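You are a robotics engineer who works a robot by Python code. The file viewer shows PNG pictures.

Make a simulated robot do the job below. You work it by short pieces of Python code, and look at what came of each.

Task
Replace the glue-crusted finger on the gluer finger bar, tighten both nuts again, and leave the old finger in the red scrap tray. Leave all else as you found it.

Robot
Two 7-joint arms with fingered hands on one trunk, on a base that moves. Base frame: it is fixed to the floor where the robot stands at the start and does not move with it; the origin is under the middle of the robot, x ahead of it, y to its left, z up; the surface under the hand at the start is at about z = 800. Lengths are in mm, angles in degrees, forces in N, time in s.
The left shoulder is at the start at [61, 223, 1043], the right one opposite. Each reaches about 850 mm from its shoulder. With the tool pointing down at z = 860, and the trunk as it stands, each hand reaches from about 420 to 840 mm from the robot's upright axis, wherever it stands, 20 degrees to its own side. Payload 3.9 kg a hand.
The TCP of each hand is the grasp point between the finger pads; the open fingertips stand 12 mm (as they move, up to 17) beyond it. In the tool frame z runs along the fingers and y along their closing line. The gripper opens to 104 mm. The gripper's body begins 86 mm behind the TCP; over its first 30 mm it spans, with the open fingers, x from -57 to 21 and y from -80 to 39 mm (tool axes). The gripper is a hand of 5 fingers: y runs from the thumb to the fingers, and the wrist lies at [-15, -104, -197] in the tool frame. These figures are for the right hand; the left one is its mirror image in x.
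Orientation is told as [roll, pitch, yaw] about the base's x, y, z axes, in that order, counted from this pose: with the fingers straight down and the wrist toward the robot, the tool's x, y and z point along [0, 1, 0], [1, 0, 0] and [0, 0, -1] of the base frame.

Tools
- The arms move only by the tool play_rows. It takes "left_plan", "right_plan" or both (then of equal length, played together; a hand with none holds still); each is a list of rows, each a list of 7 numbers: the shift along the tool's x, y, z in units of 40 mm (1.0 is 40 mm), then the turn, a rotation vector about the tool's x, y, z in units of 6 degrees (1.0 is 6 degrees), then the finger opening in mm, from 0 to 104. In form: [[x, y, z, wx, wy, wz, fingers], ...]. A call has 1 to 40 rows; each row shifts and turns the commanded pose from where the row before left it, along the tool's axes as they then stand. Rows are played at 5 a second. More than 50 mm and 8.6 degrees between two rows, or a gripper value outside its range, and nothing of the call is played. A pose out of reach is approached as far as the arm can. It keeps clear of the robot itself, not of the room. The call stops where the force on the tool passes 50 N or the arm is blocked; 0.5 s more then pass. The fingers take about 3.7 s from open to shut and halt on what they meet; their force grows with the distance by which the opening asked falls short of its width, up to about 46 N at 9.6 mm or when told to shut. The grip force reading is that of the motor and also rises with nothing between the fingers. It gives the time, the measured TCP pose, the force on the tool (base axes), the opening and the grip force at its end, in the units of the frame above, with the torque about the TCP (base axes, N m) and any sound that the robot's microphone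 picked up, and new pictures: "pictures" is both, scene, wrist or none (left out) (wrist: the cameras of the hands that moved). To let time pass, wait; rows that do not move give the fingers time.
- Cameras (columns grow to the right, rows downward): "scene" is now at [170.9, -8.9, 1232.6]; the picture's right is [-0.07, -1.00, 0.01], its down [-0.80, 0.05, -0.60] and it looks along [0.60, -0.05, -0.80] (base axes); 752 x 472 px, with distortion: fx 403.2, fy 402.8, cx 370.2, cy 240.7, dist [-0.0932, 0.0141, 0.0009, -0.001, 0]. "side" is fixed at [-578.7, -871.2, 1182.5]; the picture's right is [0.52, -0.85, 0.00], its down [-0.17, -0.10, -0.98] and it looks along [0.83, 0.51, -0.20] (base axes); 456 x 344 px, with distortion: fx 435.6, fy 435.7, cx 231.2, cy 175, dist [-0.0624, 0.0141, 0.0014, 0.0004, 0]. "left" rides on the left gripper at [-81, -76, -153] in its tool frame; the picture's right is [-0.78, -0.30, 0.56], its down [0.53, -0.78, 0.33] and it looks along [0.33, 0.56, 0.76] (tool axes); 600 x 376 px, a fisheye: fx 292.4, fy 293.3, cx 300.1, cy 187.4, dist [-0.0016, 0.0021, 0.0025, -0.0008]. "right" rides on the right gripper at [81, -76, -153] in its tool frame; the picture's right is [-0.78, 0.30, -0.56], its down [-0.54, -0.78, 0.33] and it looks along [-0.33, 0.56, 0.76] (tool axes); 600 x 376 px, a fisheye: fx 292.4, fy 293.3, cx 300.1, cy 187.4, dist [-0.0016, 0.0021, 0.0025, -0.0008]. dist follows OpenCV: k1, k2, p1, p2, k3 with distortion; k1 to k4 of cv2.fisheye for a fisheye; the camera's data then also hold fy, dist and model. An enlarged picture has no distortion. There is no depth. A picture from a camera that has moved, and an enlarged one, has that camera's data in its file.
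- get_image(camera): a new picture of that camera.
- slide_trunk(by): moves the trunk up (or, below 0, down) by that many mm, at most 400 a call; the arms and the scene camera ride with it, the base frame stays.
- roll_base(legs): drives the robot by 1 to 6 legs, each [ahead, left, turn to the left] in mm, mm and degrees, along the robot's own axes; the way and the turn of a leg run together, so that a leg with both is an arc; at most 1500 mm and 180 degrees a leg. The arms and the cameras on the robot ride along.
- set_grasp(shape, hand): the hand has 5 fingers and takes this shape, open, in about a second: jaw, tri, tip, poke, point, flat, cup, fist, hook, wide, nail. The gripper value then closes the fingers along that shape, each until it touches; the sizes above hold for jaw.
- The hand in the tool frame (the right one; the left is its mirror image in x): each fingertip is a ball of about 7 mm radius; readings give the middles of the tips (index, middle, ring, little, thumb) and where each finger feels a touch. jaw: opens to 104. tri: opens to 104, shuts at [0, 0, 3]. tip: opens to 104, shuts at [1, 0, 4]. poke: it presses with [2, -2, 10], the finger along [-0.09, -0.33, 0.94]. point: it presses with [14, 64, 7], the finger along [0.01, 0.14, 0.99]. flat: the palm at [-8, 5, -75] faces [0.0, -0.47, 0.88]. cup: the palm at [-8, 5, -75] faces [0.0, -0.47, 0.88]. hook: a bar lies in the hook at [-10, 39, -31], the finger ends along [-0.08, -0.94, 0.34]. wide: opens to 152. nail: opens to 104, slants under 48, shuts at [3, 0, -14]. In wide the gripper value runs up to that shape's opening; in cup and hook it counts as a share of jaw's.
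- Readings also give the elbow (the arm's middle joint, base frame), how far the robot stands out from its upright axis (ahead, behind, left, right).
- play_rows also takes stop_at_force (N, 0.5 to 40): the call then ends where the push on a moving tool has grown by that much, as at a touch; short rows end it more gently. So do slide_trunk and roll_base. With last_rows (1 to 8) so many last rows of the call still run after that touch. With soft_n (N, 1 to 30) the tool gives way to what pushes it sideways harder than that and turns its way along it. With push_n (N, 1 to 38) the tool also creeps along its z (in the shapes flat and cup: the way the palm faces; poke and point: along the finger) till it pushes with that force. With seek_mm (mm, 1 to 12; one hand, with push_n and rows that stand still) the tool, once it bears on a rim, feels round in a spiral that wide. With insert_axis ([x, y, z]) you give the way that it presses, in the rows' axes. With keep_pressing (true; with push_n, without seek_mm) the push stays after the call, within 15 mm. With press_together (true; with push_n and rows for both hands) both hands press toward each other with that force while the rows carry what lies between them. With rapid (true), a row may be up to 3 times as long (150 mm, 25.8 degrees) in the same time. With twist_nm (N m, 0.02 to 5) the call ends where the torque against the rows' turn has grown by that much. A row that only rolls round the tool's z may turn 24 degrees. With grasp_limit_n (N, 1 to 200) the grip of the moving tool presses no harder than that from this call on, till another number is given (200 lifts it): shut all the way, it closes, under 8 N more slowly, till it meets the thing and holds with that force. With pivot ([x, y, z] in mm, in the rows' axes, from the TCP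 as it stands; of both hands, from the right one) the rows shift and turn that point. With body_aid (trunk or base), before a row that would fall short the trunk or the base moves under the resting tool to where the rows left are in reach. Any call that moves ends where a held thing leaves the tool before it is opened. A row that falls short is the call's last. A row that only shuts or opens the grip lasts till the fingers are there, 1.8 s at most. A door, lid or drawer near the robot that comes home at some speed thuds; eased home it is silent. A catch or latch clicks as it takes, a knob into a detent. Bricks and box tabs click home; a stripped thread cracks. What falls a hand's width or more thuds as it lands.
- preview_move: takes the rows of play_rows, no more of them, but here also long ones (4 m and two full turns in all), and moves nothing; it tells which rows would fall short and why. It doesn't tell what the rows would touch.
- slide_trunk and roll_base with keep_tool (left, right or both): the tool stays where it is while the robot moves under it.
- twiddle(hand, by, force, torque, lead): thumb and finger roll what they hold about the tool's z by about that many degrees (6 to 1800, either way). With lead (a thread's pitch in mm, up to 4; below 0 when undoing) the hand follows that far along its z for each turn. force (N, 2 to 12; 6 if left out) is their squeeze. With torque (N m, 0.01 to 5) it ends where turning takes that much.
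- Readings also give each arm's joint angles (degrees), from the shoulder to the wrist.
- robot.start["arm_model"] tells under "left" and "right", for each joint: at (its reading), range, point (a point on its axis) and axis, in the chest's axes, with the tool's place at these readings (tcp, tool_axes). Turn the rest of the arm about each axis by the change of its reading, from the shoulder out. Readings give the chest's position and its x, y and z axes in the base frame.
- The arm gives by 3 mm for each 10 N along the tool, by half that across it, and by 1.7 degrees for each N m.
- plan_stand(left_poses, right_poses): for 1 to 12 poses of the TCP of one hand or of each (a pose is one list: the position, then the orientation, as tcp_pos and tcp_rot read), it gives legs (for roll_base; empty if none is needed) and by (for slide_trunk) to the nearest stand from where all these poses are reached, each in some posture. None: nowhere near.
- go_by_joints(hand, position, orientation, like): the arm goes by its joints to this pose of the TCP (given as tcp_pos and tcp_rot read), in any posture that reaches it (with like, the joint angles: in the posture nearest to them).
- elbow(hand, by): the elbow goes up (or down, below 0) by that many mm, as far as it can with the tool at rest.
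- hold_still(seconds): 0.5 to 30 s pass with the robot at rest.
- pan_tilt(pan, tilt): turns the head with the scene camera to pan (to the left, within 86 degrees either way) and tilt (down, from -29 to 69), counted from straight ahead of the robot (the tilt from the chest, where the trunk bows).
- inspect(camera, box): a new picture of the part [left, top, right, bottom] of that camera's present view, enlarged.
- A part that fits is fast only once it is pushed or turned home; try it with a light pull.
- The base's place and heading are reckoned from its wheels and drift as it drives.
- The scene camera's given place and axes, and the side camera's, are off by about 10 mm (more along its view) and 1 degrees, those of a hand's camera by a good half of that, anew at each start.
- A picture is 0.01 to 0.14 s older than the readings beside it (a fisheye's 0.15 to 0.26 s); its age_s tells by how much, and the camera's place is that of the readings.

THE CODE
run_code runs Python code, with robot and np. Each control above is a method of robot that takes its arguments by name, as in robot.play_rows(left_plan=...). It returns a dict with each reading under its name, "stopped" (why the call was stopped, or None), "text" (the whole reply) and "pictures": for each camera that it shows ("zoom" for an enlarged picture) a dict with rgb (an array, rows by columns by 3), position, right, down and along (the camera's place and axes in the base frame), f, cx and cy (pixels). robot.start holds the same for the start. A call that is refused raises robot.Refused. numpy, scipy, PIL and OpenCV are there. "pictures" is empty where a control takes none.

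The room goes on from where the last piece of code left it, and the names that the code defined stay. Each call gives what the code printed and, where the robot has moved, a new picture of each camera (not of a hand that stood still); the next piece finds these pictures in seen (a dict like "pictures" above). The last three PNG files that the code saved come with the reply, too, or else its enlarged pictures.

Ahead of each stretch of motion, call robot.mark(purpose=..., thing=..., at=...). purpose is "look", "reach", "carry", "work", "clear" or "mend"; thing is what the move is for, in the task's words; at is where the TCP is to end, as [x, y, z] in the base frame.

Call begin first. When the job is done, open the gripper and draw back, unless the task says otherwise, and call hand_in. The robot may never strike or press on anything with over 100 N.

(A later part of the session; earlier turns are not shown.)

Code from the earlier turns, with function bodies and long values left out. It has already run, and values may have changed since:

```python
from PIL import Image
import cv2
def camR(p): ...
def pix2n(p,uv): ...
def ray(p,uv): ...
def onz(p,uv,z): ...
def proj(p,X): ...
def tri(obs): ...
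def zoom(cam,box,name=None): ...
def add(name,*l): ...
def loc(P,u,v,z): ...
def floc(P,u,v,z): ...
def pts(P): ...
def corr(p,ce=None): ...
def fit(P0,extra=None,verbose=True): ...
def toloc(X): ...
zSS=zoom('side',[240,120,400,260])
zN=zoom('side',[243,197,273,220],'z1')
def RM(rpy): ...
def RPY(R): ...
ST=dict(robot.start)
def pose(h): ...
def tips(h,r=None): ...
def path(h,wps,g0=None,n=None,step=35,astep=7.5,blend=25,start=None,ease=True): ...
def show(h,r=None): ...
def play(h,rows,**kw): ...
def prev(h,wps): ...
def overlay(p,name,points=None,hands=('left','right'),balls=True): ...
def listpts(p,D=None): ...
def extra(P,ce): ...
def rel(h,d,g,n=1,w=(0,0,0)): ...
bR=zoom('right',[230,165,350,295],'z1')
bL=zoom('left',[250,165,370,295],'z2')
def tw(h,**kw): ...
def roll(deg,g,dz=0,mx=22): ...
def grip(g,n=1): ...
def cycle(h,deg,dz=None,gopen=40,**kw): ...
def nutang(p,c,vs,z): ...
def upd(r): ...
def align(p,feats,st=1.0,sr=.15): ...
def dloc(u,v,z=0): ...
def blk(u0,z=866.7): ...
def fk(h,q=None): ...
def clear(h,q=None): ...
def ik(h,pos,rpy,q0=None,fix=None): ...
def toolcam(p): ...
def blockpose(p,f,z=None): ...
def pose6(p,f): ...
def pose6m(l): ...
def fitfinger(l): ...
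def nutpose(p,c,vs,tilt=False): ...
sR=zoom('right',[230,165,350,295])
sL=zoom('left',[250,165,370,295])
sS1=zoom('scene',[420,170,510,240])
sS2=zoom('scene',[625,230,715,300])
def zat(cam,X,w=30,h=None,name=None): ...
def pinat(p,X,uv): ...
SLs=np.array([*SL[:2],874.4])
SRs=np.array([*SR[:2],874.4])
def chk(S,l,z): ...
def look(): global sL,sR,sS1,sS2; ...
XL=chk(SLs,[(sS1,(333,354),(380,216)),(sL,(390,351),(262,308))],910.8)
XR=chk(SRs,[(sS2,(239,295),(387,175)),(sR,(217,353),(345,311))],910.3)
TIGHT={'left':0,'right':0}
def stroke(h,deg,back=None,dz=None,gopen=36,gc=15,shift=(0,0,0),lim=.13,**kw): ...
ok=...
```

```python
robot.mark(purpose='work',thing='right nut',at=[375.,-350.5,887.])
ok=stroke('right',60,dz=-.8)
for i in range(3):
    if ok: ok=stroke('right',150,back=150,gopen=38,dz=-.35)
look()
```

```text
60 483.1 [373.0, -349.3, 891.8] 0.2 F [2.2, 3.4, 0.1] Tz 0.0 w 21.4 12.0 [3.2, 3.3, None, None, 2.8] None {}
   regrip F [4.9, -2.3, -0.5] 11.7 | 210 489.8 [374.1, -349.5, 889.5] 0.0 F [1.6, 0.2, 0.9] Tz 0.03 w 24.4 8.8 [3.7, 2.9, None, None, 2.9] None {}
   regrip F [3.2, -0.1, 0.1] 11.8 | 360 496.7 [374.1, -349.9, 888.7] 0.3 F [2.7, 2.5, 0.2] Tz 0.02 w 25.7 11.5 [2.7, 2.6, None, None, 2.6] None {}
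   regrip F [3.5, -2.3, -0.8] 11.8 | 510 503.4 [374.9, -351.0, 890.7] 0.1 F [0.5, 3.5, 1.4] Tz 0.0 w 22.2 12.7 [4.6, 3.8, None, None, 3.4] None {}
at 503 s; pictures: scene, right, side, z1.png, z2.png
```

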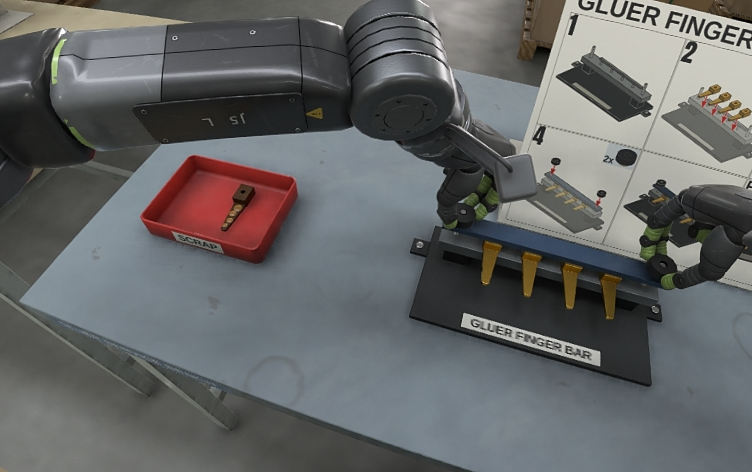

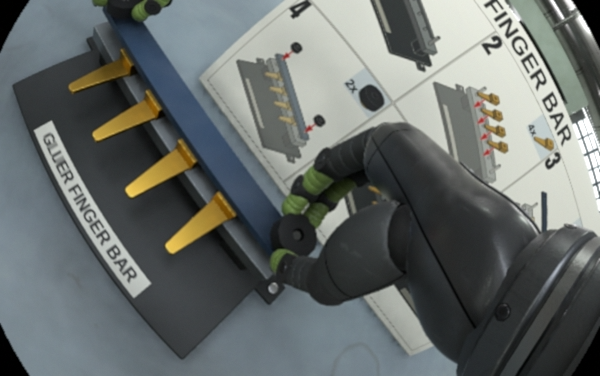

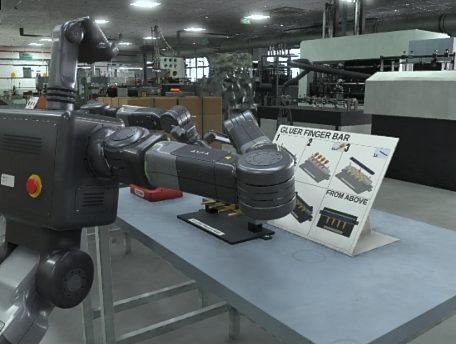

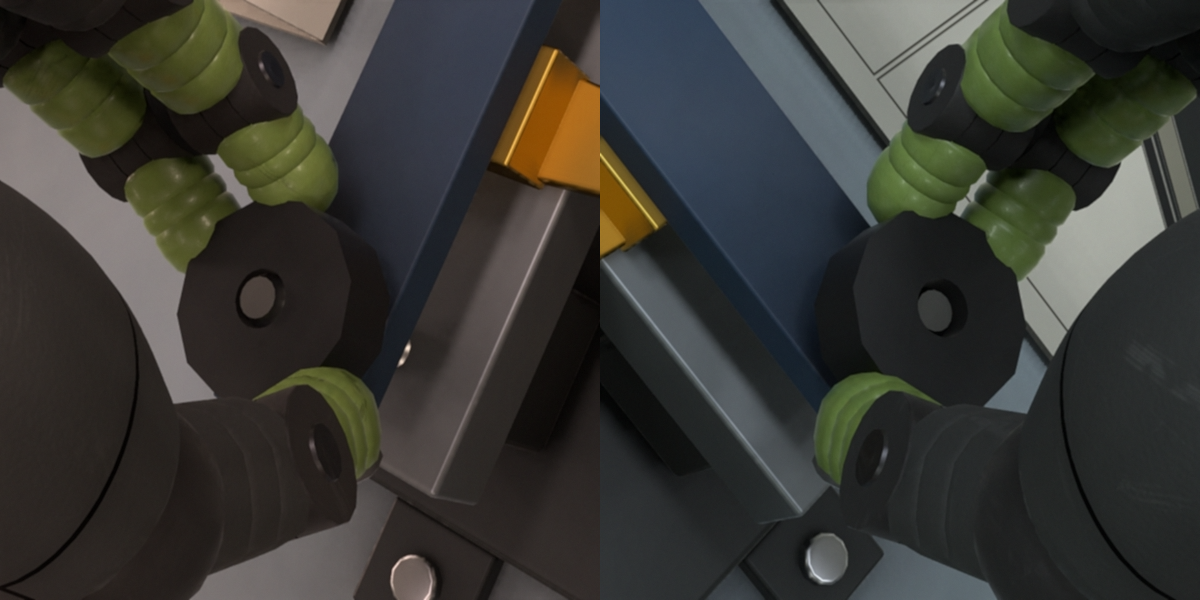

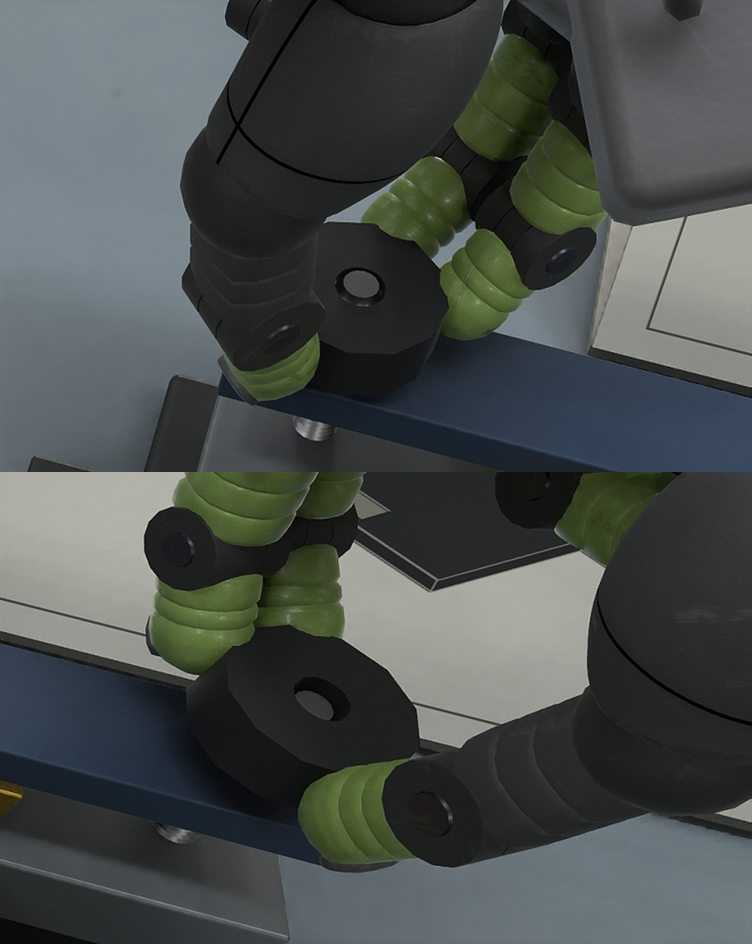

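```python
ok=stroke('right',150,back=150,gopen=38,shift=(.9,.3,0))
for i in range(4):
    if ok: ok=stroke('right',150,back=150,gopen=38)
def snug(h,back,deg,nm,step=7.5,gl=22,gopen=36,shift=(0,0,0)):
    if back:
        rows=grip(gopen)+roll(back,gopen)+grip(10,2)
        rows[1][:3]=[float(a) for a in pose(h)[1].T@np.array(shift)/40]
        r=upd(robot.play_rows(**{h+'_plan':rows},grasp_limit_n=gl));print('regrip',r[h+'_tcp_rot'],r[h+'_wrist_force'],r[h+'_torque'],r[h+'_grip_force'],r['stopped'])
    y0=ST[h+'_tcp_rot'][2];n=int(np.ceil(deg/step))
    r=upd(robot.play_rows(**{h+'_plan':[[0,0,deg/n/360*1.25/40,0,0,deg/n/6,10]]*n},twist_nm=nm))
    TIGHT[h]+=(y0-r[h+'_tcp_rot'][2]+10)%360-10
    print(round(TIGHT[h]),end=' ');show(h);return r
if ok: r=snug('right',150,150,.3,step=8.4)
look()
```

```text
regrip F [2.9, -1.7, -0.8] 12.2 | 660 510.1 [375.9, -350.7, 889.2] 0.0 F [-1.9, 0.5, 0.5] Tz 0.03 w 22.4 12.0 [4.3, 2.9, None, None, 2.6] None {}
   regrip F [2.4, -3.2, -0.8] 12.4 | 810 517.0 [373.3, -350.4, 888.7] -0.1 F [0.8, -1.2, 0.4] Tz 0.06 w 24.2 12.3 [3.9, 3.5, None, None, 1.7] None {}
   regrip F [2.0, -1.4, 0.6] 11.8 | 960 523.8 [375.4, -349.8, 887.9] 0.3 F [-1.4, 2.4, -0.1] Tz 0.07 w 23.1 12.5 [3.2, 2.9, None, None, 3.7] None {}
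   regrip F [3.9, -0.7, -0.1] 11.6 | 1109 530.5 [374.2, -352.0, 886.5] 0.2 F [-2.0, -2.7, 0.0] Tz 0.06 w 25.4 12.0 [4.0, 2.5, None, None, 1.7] None {}
   regrip F [1.1, -0.3, 0.6] 12.1 | 1260 537.1 [374.6, -351.2, 885.9] -0.2 F [1.8, -2.0, -0.4] Tz 0.05 w 23.3 11.6 [4.1, 4.0, None, None, 2.6] None {}
regrip [-0.2, -0.1, 150.3] [-0.2, -2.1, 0.2] [0.0, 0.02, 0.03] 22.0 None
1410 right t 545.9 pos [375.4, -349.8, 886.0] rot [0.2, -0.3, 0.0] F [1.7, 2.6, 0.9] T [0.0, 0.02, 0.07] w 17.2 gf 22.1 stop None
  tips [[8.5, 15.2, 4.7], [-8.7, 17.7, 4.1], [-24.9, -4.1, -65.3], [-36.9, -6.6, -69.6], [0.6, -18.9, 2.8]] q [123.1, 98.5, -101.6, 139.8, 71.3, -71.9, 44.2] elb [34.4, -547.1, 1027.3] {'left_touch': [[-6.3, 11.6, 2.4], [7.0, 12.9, 2.7], None, None, [1.6, -13.6, 1.6]], 'right_touch': [[6.2, 11.7, 4.2], [-7.6, 12.6, 4.4], None, None, [0.4, -13.2, 3.5]]}
at 546 s; pictures: scene, right, side, z1.png, z2.png
```

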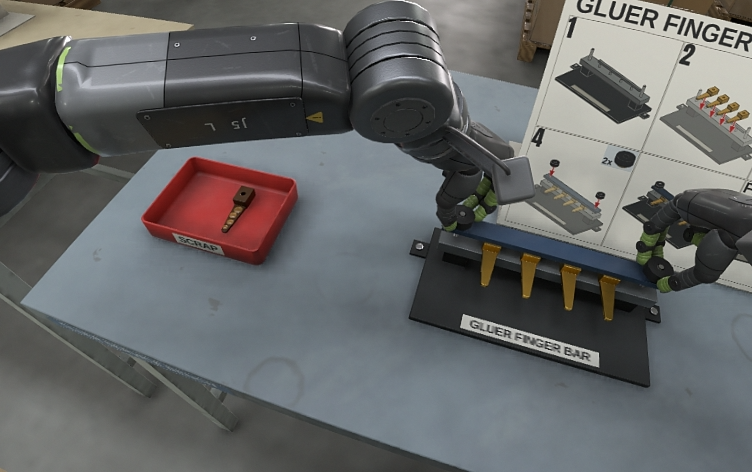

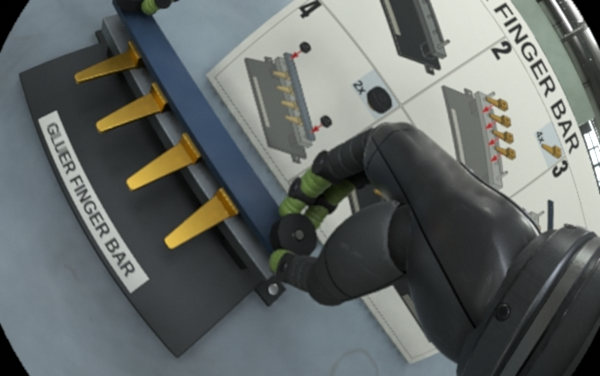

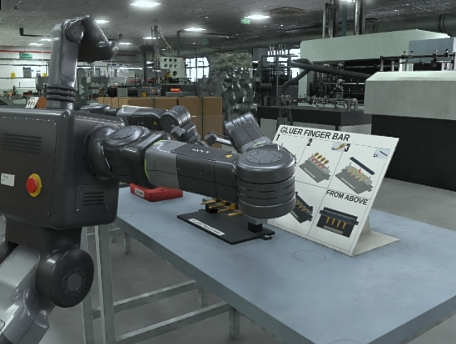

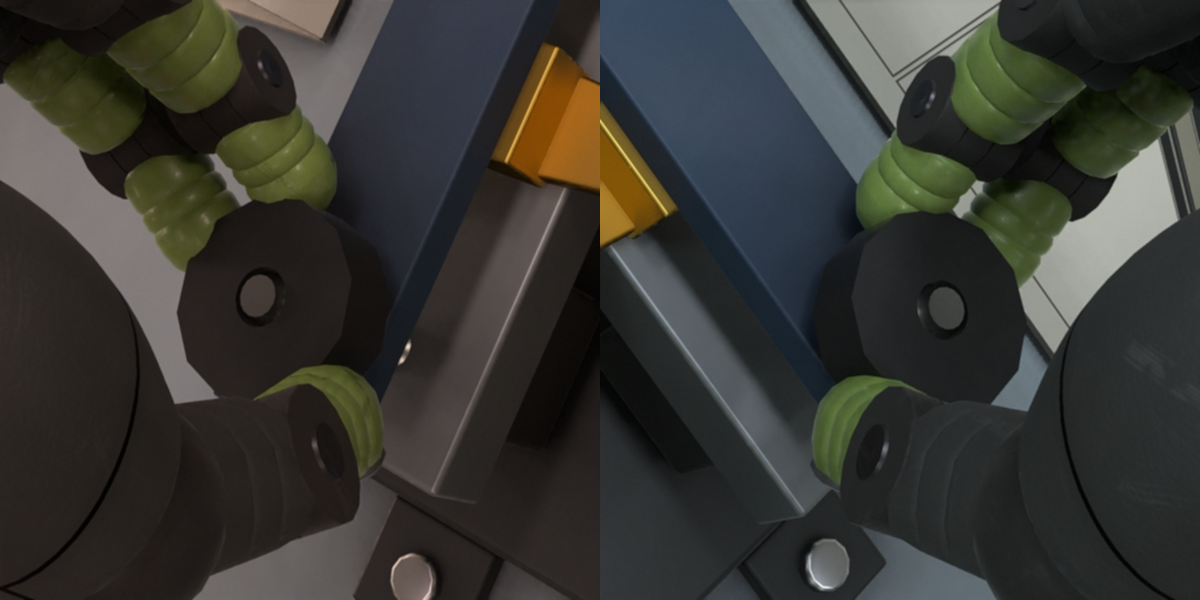

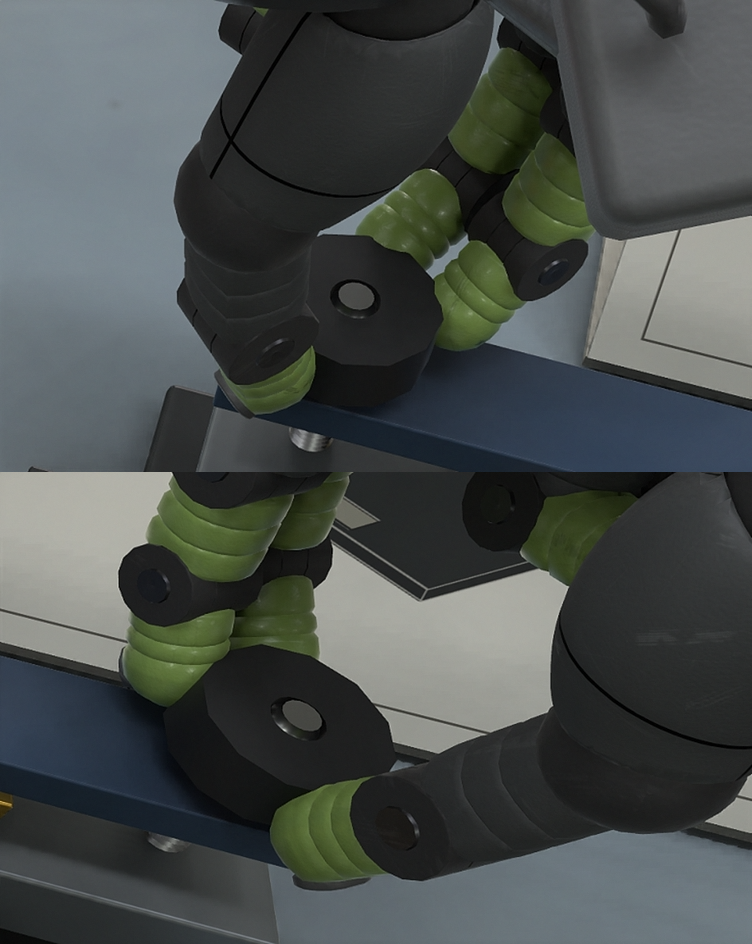

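```python
r=snug('right',90,90,.3,step=4.5,shift=(0,0,.7))
look()
```

```text
regrip [0.0, -0.3, 90.1] [-1.2, -2.3, 0.3] [0.03, 0.02, 0.02] 21.7 None
1499 right t 554.2 pos [374.4, -349.2, 885.8] rot [0.5, -0.1, 0.6] F [-1.7, 3.2, -0.1] T [-0.02, -0.01, 0.09] w 18.8 gf 22.3 stop None
  tips [[8.5, 15.2, 4.7], [-7.4, 18.7, 4.3], [-25.0, -5.4, -65.8], [-37.1, -5.0, -70.7], [-0.6, -17.6, 3.1]] q [121.8, 98.3, -99.9, 139.7, 72.1, -71.8, 43.8] elb [35.3, -551.6, 1027.0] {'left_touch': [[-5.7, 12.1, 2.9], [7.1, 12.8, 2.7], None, None, [0.9, -13.9, 1.5]], 'right_touch': [[7.5, 10.4, 3.3], [-8.0, 13.1, 3.9], None, None, [-1.5, -13.8, 2.9]]}
at 554 s; pictures: scene, side, z1.png, z2.png
```

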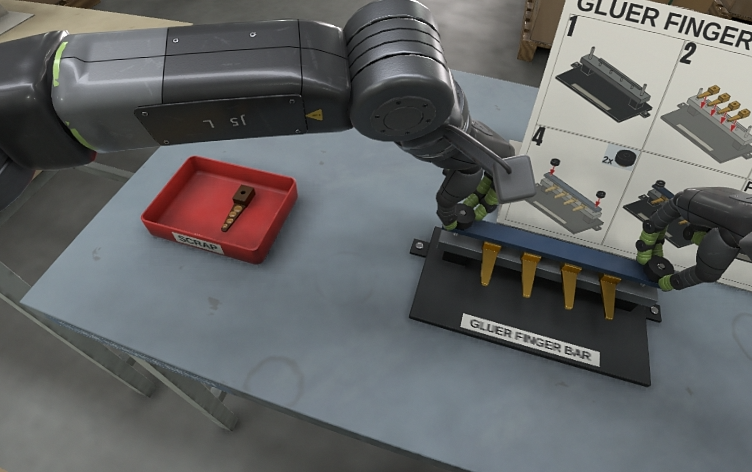

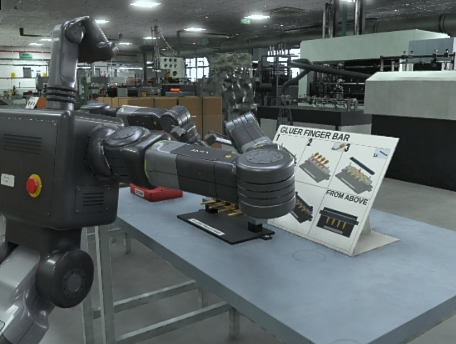

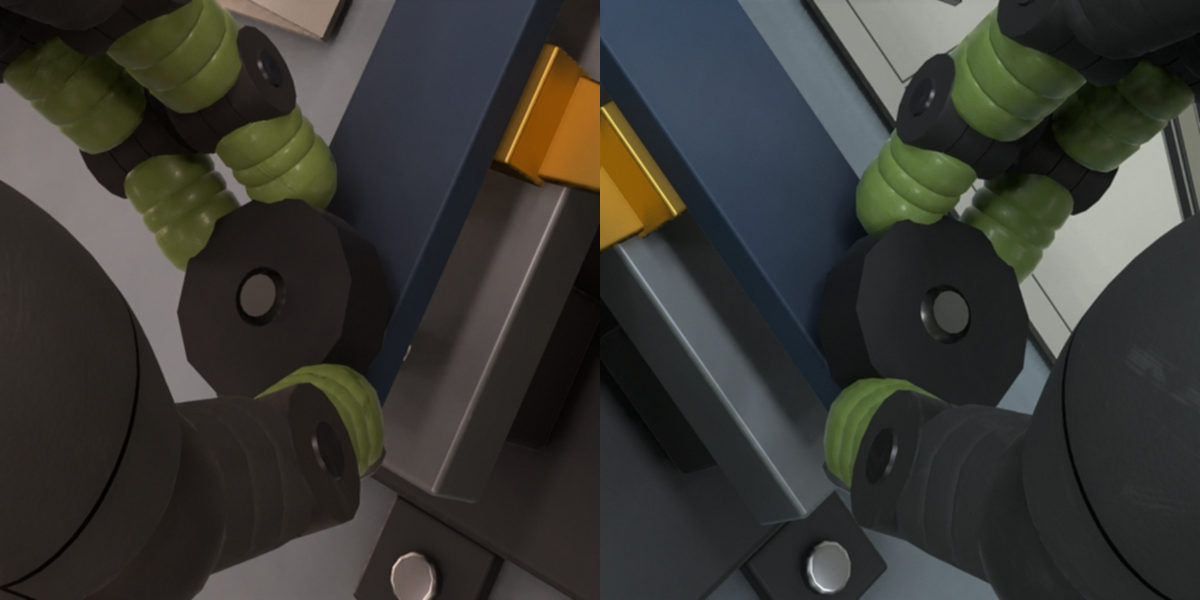

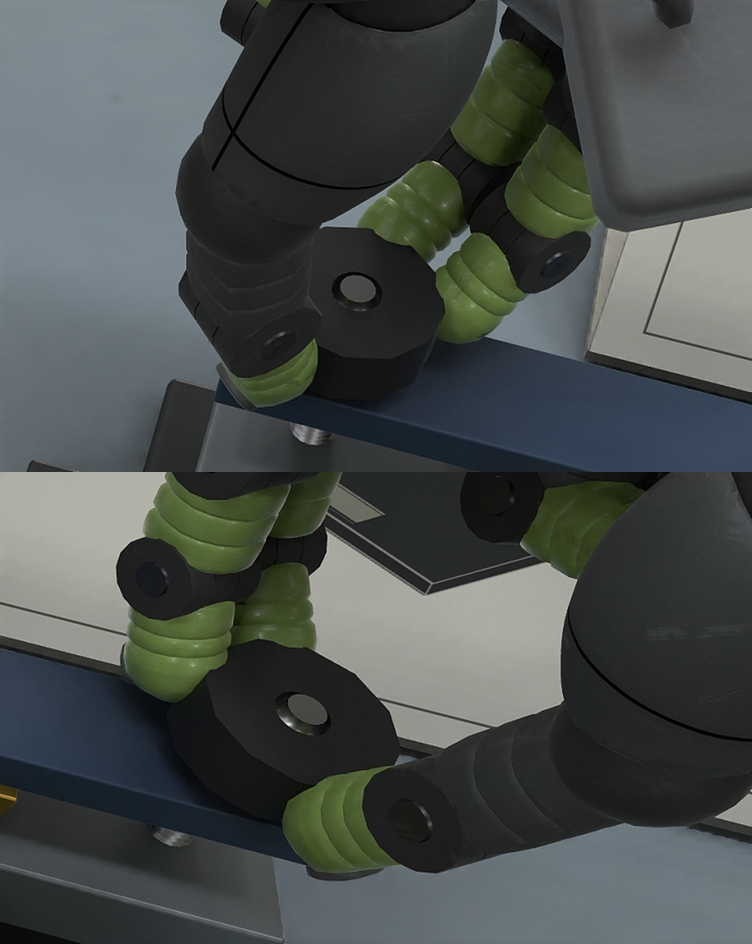

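```python
robot.mark(purpose='work',thing='left nut',at=[460.,-144.,887.])
r=snug('left',90,90,.3,step=7.5,shift=(-.8,.2,.5))
if r['stopped'] is None: r=snug('left',90,75,.3,step=4.5)
look()
```

```text
regrip [0.4, 0.0, 29.8] [0.4, -0.4, 0.3] [-0.01, -0.01, 0.03] 15.4 None
1438 left t 561.6 pos [459.8, -142.4, 888.0] rot [0.1, 0.2, -60.5] F [-2.8, 3.5, 1.0] T [0.03, 0.01, 0.04] w 19.7 gf 21.9 stop None
  tips [[-9.0, 16.3, 4.0], [9.5, 16.4, 3.5], [26.4, -4.9, -65.0], [37.1, -6.3, -71.4], [-0.5, -19.6, 3.2]] q [107.4, 9.4, -90.5, 96.5, -101.7, 57.5, -147.8] elb [383.0, 255.6, 1086.8] {'left_touch': [[-7.0, 11.8, 3.8], [8.2, 11.8, 4.7], None, None, [1.5, -14.2, 3.2]], 'right_touch': [[7.1, 12.5, 3.8], [-8.3, 13.1, 3.5], None, None, [-0.9, -13.9, 3.1]]}
regrip [0.2, 0.0, 29.8] [-2.0, -1.3, 0.1] [-0.01, 0.03, 0.08] 22.0 None
1513 left t 569.9 pos [459.4, -143.6, 887.8] rot [0.4, 0.6, -44.8] F [-2.7, 2.3, 0.1] T [0.03, 0.0, 0.18] w 21.7 gf 22.6 stop None
  tips [[-8.8, 17.2, 2.4], [9.3, 16.9, 3.0], [24.5, -3.5, -66.9], [37.5, -5.8, -70.5], [-2.4, -17.0, 3.1]] q [108.8, 7.0, -91.3, 98.9, -110.5, 64.9, -126.3] elb [382.4, 245.8, 1092.6] {'left_touch': [[-6.9, 13.7, 3.0], [7.2, 13.5, 3.3], None, None, [-1.1, -14.4, 2.8]], 'right_touch': [[6.8, 12.2, 4.3], [-7.1, 13.9, 3.3], None, None, [-1.2, -13.2, 3.4]]}
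at 570 s; pictures: scene, left, side, z1.png, z2.png
```

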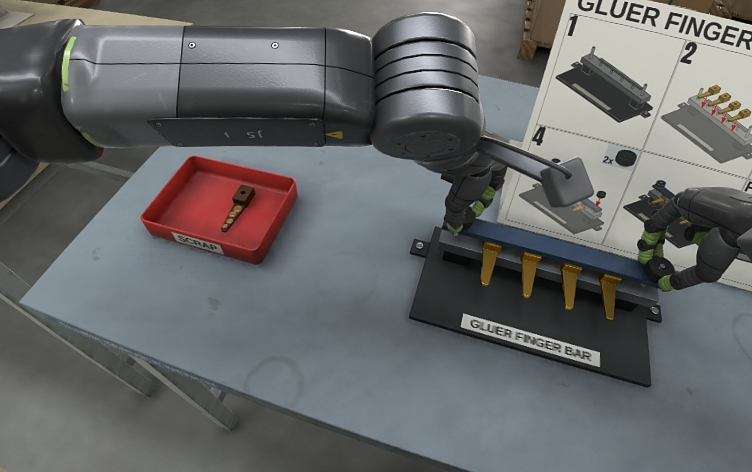

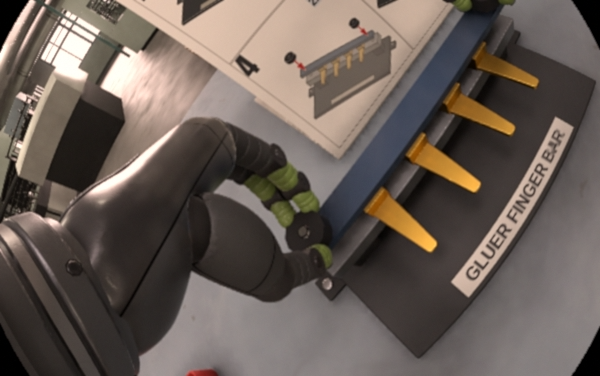

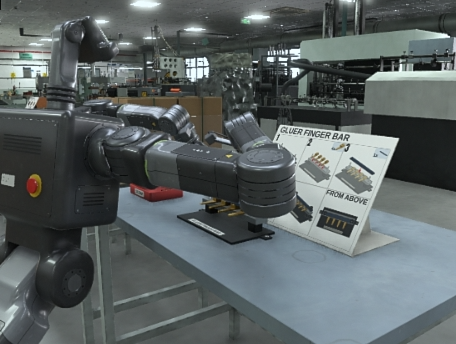

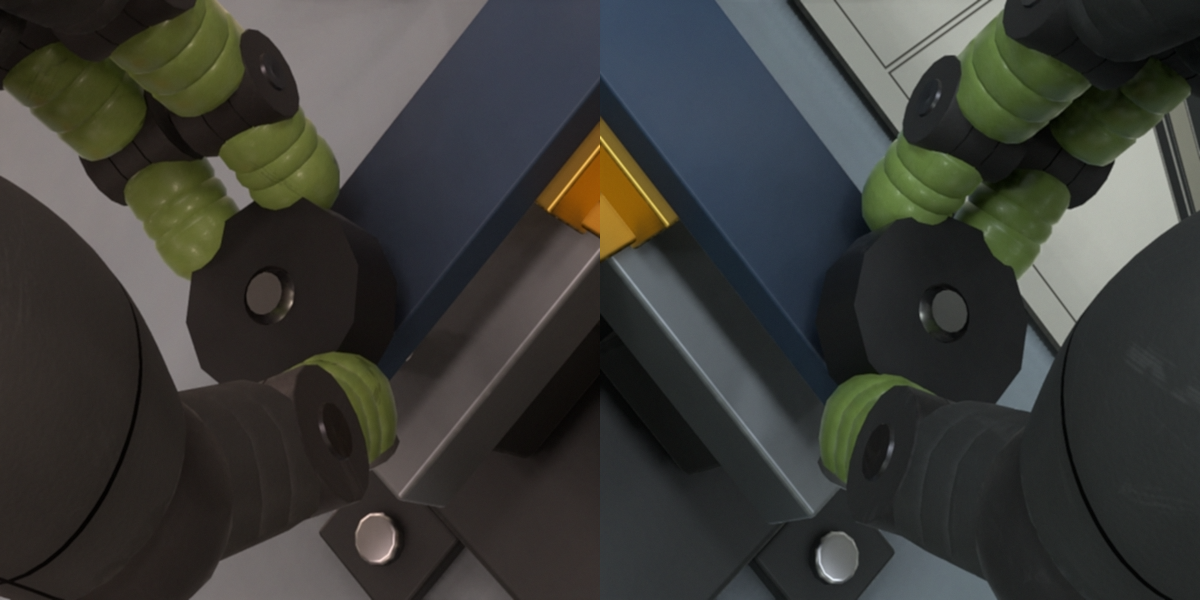

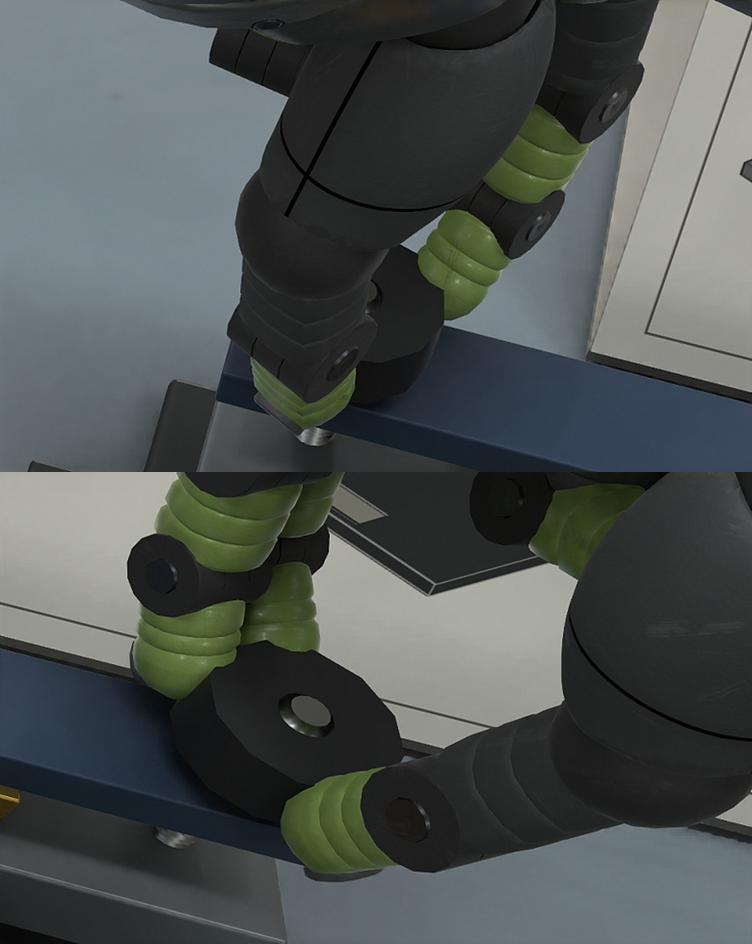

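```python
print(nutang(sL,(270,296),[(302,197),(339,222),(357,266),(353,317),(186,322),(201,367),(250,202)],891))
def tighten(h,nm,maxdeg,step=4):
    done=0
    while done<maxdeg:
        y0=ST[h+'_tcp_rot'][2]
        r=upd(robot.play_rows(**{h+'_plan':[[0,0,0,0,0,step/12,10]]*2},twist_nm=.35));done+=step
        TIGHT[h]+=y0-r[h+'_tcp_rot'][2]
        print(round(TIGHT[h]),r[h+'_tcp_rot'],r[h+'_wrist_force'],r[h+'_torque'],r[h+'_grip_force'],r['stopped'],{k:v for k,v in r.items() if 'sound' in k})
        if r['stopped'] or r[h+'_torque'][2]>=nm: break
tighten('left',.4,20)
look()
```

```text
(array([29.9, 29.4,  0.6,  2.6, 29. , 28. ,  5.6]), array([ 460.03, -145.35,  891.  ]))
1517 [0.3, 0.6, -48.8] [-0.7, 1.9, 0.3] [0.0, -0.01, 0.19] 22.1 None {}
1521 [0.4, 0.5, -52.7] [-2.9, 3.3, 0.3] [0.0, 0.01, 0.22] 21.7 None {}
1525 [0.2, 0.5, -56.6] [-4.4, 3.2, -0.6] [0.02, -0.03, 0.24] 21.6 None {}
1529 [-0.1, 0.5, -60.7] [-2.9, 4.3, 0.4] [0.01, -0.03, 0.24] 21.8 None {}
1532 [0.2, 0.6, -64.3] [-3.7, 4.5, -0.3] [-0.01, 0.02, 0.22] 21.9 None {}
at 574 s; pictures: scene, left, side, z1.png, z2.png
```

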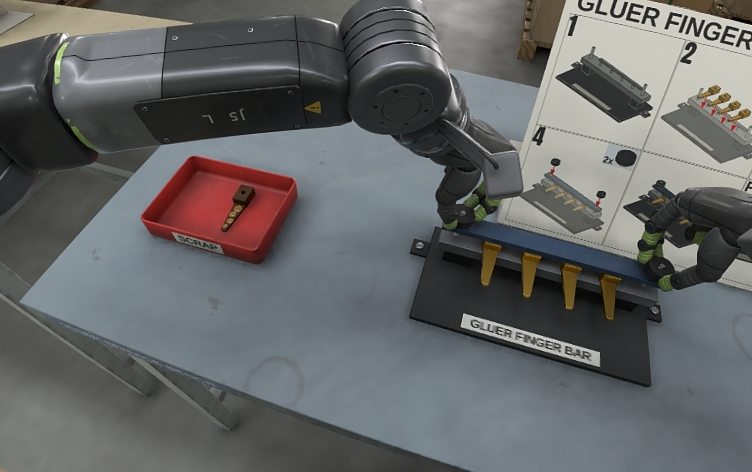

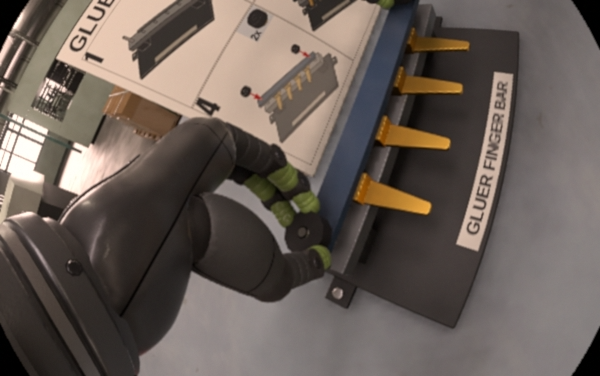

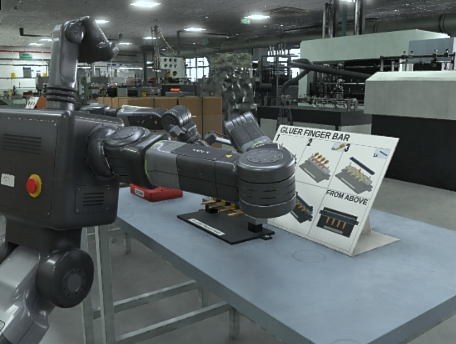

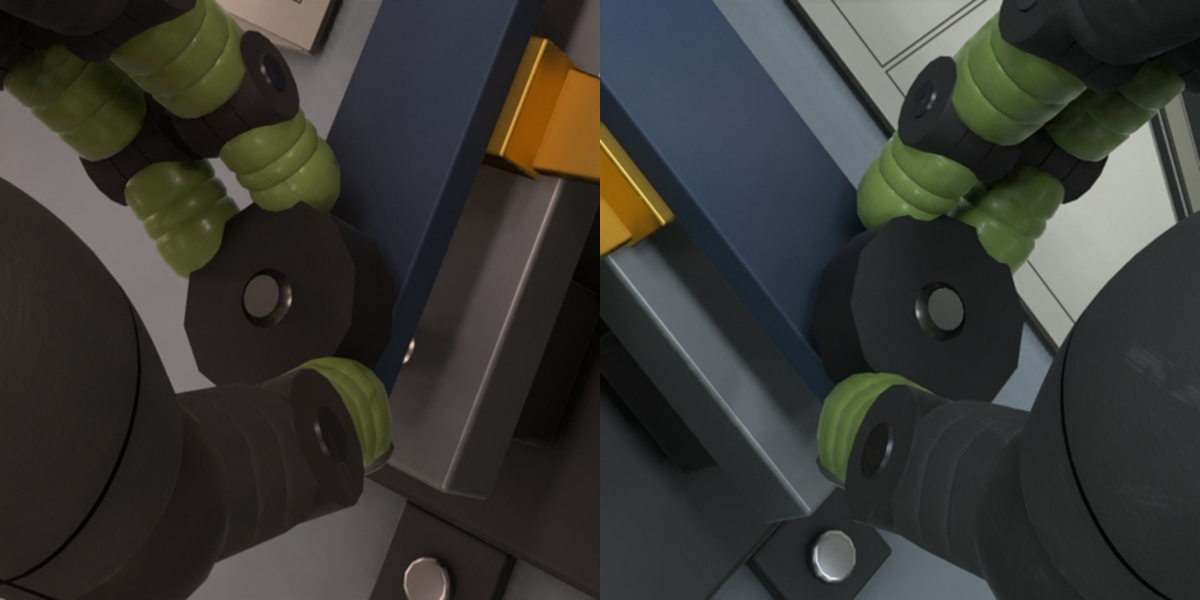

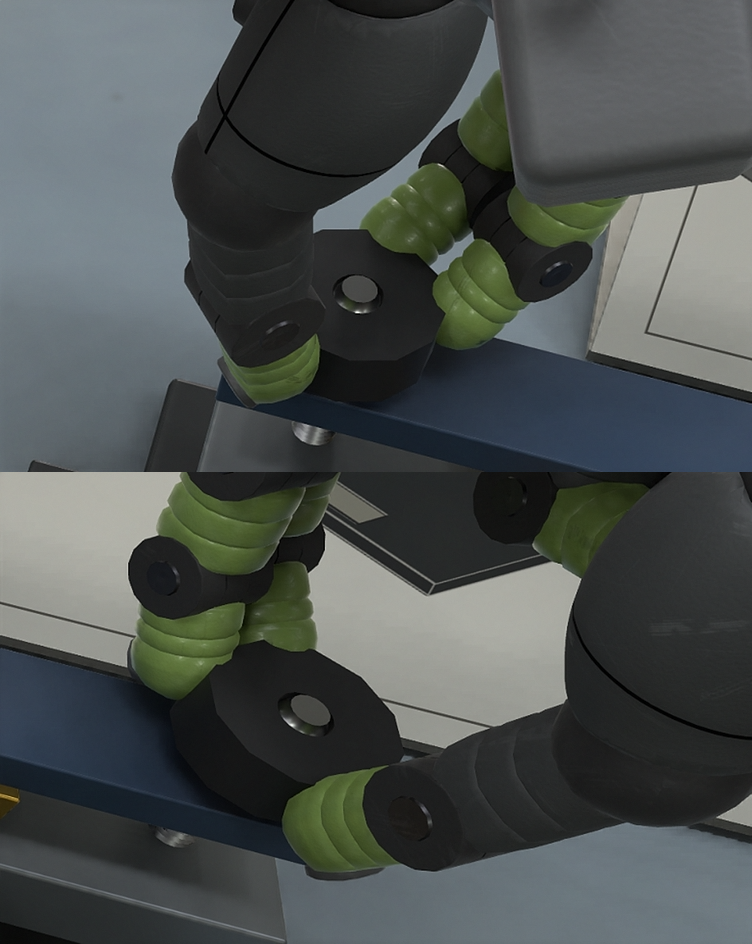

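```python
def crop(p,c,w=36,s=8):
    im=p['rgb'][c[1]-w:c[1]+w,c[0]-w:c[0]+w].astype(np.float32)
    im=cv2.resize(im,None,fx=s,fy=s,interpolation=cv2.INTER_CUBIC);return (255*np.clip(im/150,0,1)**.7).astype(np.uint8)
Image.fromarray(np.vstack([np.hstack([crop(bL,(275,302)),crop(sL,(268,298))]),np.hstack([crop(bR,(327,309)),crop(sR,(340,311))])])).save('z1.png')
```

```text
at 574 s; pictures: z1.png
```

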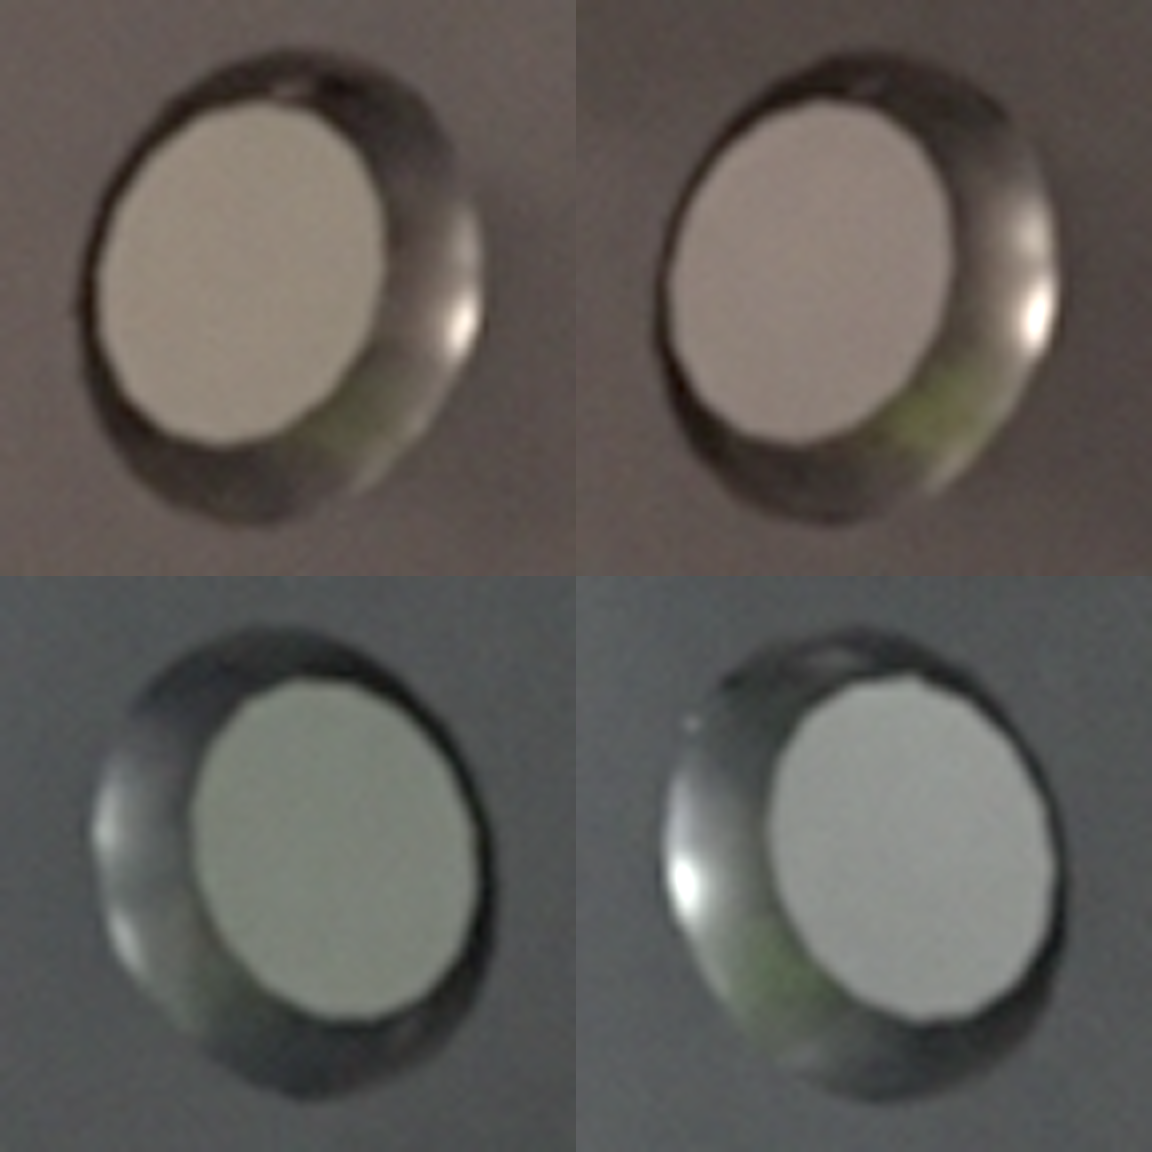

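```python
robot.mark(purpose='work',thing='right nut',at=[375.,-350.,886.])
r=snug('right',90,32,.25,step=4,shift=(-.3,0,.3))
tighten('right',.26,50,step=5)
print(ST['left_torque'])
look()
```

```text
regrip [-0.3, -0.4, 90.2] [-3.1, -1.2, 0.1] [-0.02, -0.01, 0.05] 21.6 None
1531 right t 581.4 pos [375.4, -351.4, 886.9] rot [0.1, -0.4, 58.7] F [1.3, -0.9, -1.2] T [-0.04, -0.03, 0.26] w 16.1 gf 22.0 stop None
  tips [[9.5, 14.7, 3.3], [-9.1, 16.7, 4.2], [-25.2, -4.3, -65.9], [-37.5, -5.7, -71.1], [2.0, -18.5, 3.3]] q [113.8, 95.2, -94.6, 119.1, 115.1, -68.0, -37.2] elb [51.9, -551.6, 1036.2] {'left_touch': [[-6.2, 13.1, 2.9], [6.9, 12.4, 3.1], None, None, [1.0, -13.2, 3.0]], 'right_touch': [[6.7, 11.7, 4.0], [-6.9, 14.0, 3.2], None, None, [2.0, -13.8, 3.7]]}
1536 [0.2, -0.4, 53.9] [-0.2, -1.3, 0.5] [-0.02, -0.01, 0.29] 21.9 None {}
[-0.02, -0.01, 0.25]
at 582 s; pictures: scene, right, side, z1.png, z2.png
```

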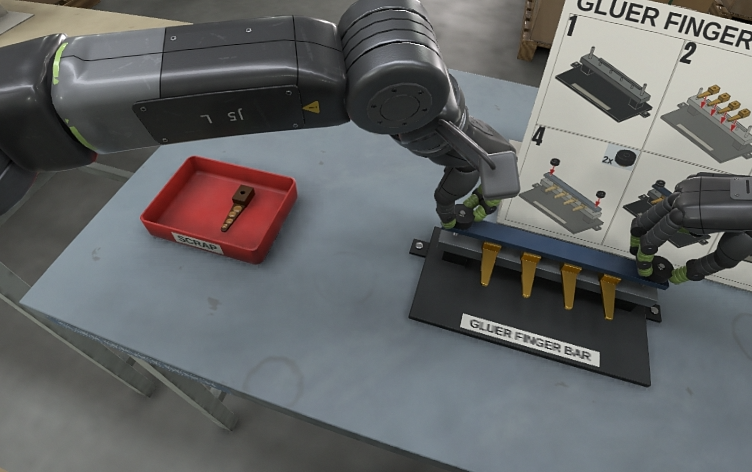

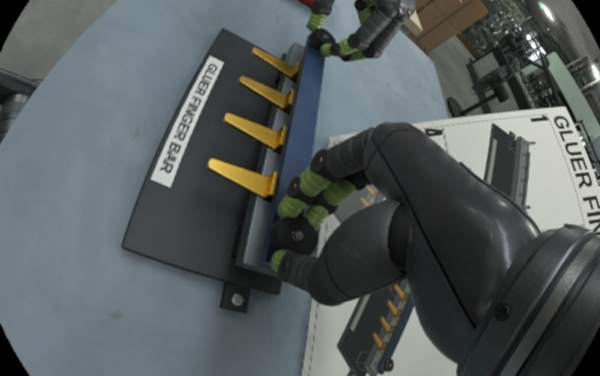

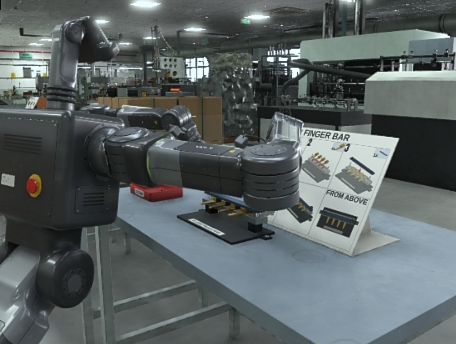

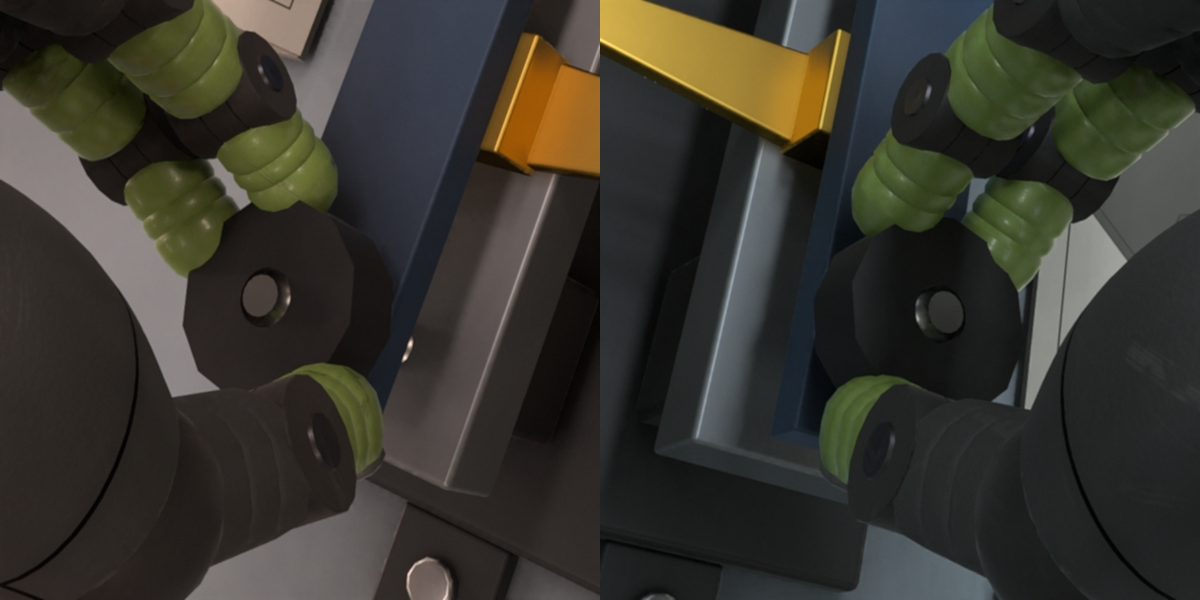

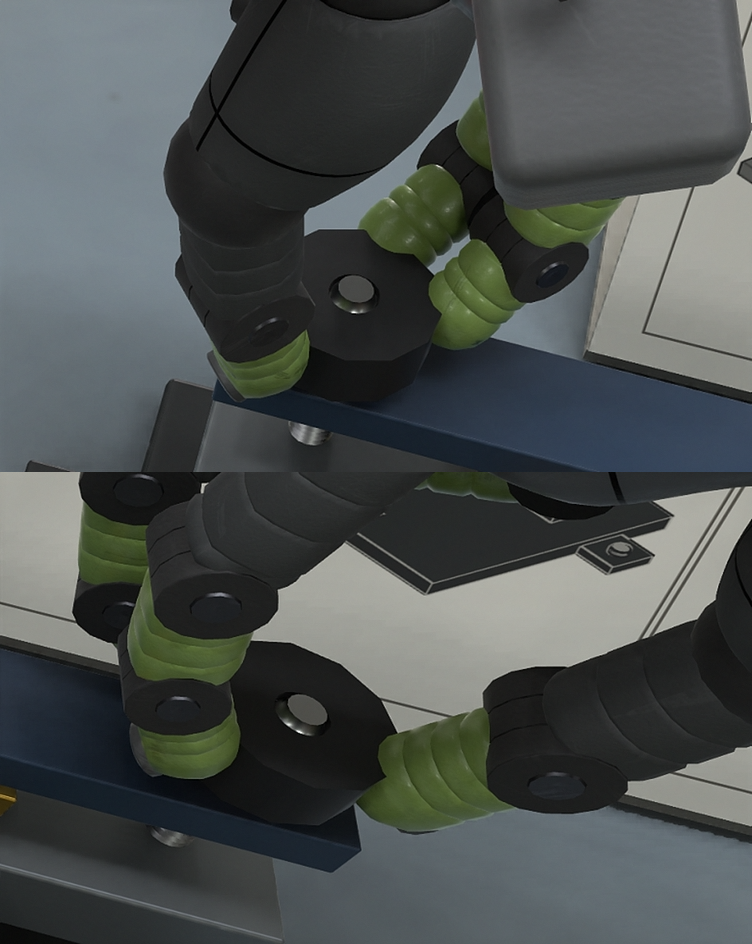

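```python
robot.mark(purpose='clear',thing='both nuts',at=[470.,20.,990.])
r=upd(robot.play_rows(left_plan=grip(42),right_plan=grip(42)));show('left');show('right')
pr=pose('right')[0];pl=pose('left')[0];n=12
ll=path('left',[(pl+[0,0,50],[0,0,-60],52),((470,20,990),[0,0,-30],104)],g0=42,n=n,blend=18)
rr=path('right',[(pr+[0,0,50],[0,0,50],52),((320,-450,990),[0,0,15],104)],g0=42,n=n,blend=18)
r=upd(robot.play_rows(left_plan=ll,right_plan=rr));show('left');show('right')
e1=zoom('scene',[400,170,700,400],'z1')
e2=zoom('scene',[125,135,385,280],'z2')
e3=zoom('side',[243,197,273,220]);e4=zoom('side',[240,120,400,260])
Image.fromarray(np.vstack([np.hstack([zN['rgb'],e3['rgb']]),np.hstack([zSS['rgb'],e4['rgb']])])).save('z3.png')
```

```text
left t 584.7 pos [458.7, -141.6, 889.1] rot [0.1, 0.6, -63.9] F [0.3, 0.4, -0.1] T [-0.03, 0.04, -0.01] w 43.0 gf 0.0 stop None
  tips [[-9.6, 28.4, 4.5], [8.1, 28.0, 2.8], [24.9, -7.0, -56.0], [36.9, -8.2, -61.8], [0.1, -29.1, 2.9]] q [105.8, 9.7, -88.7, 95.7, -99.7, 58.2, -153.7] elb [386.0, 261.2, 1073.9] {}
right t 584.7 pos [374.6, -350.1, 887.7] rot [0.3, -0.3, 53.3] F [0.0, 0.3, 0.3] T [0.01, 0.02, -0.03] w 42.9 gf 0.0 stop None
  tips [[9.1, 27.8, 3.6], [-8.9, 28.3, 4.8], [-25.2, -6.8, -56.9], [-37.1, -6.4, -62.8], [0.5, -30.1, 3.3]] q [113.5, 96.5, -93.9, 121.3, 112.0, -66.1, -30.7] elb [44.2, -551.1, 1038.8] {}
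left t 587.6 pos [473.4, 18.2, 989.2] rot [-0.1, -0.1, -31.1] F [-0.1, 0.6, -0.3] T [0.03, 0.05, 0.0] w 96.3 gf 0.0 stop None
  tips [[-8.5, 58.1, 3.1], [9.0, 59.8, 3.5], [24.9, -7.0, -56.0], [36.3, -8.1, -62.1], [-0.4, -59.8, 1.7]] q [118.2, 32.2, -84.1, 112.4, -98.9, 74.8, -126.7] elb [331.7, 381.6, 1136.4] {}
right t 587.6 pos [320.0, -451.7, 989.8] rot [-0.2, -0.3, 14.7] F [-0.4, -1.1, -0.4] T [0.06, 0.0, 0.0] w 97.7 gf 0.0 stop None
  tips [[8.8, 59.4, 3.7], [-8.9, 59.4, 4.5], [-25.0, -6.9, -54.7], [-36.5, -8.1, -62.7], [-0.2, -58.7, 1.5]] q [122.1, 109.1, -75.5, 121.8, 102.8, -86.3, 0.9] elb [-24.5, -538.0, 1014.2] {}
at 588 s; pictures: scene, right, left, side, z1.png, z2.png, z3.png
```

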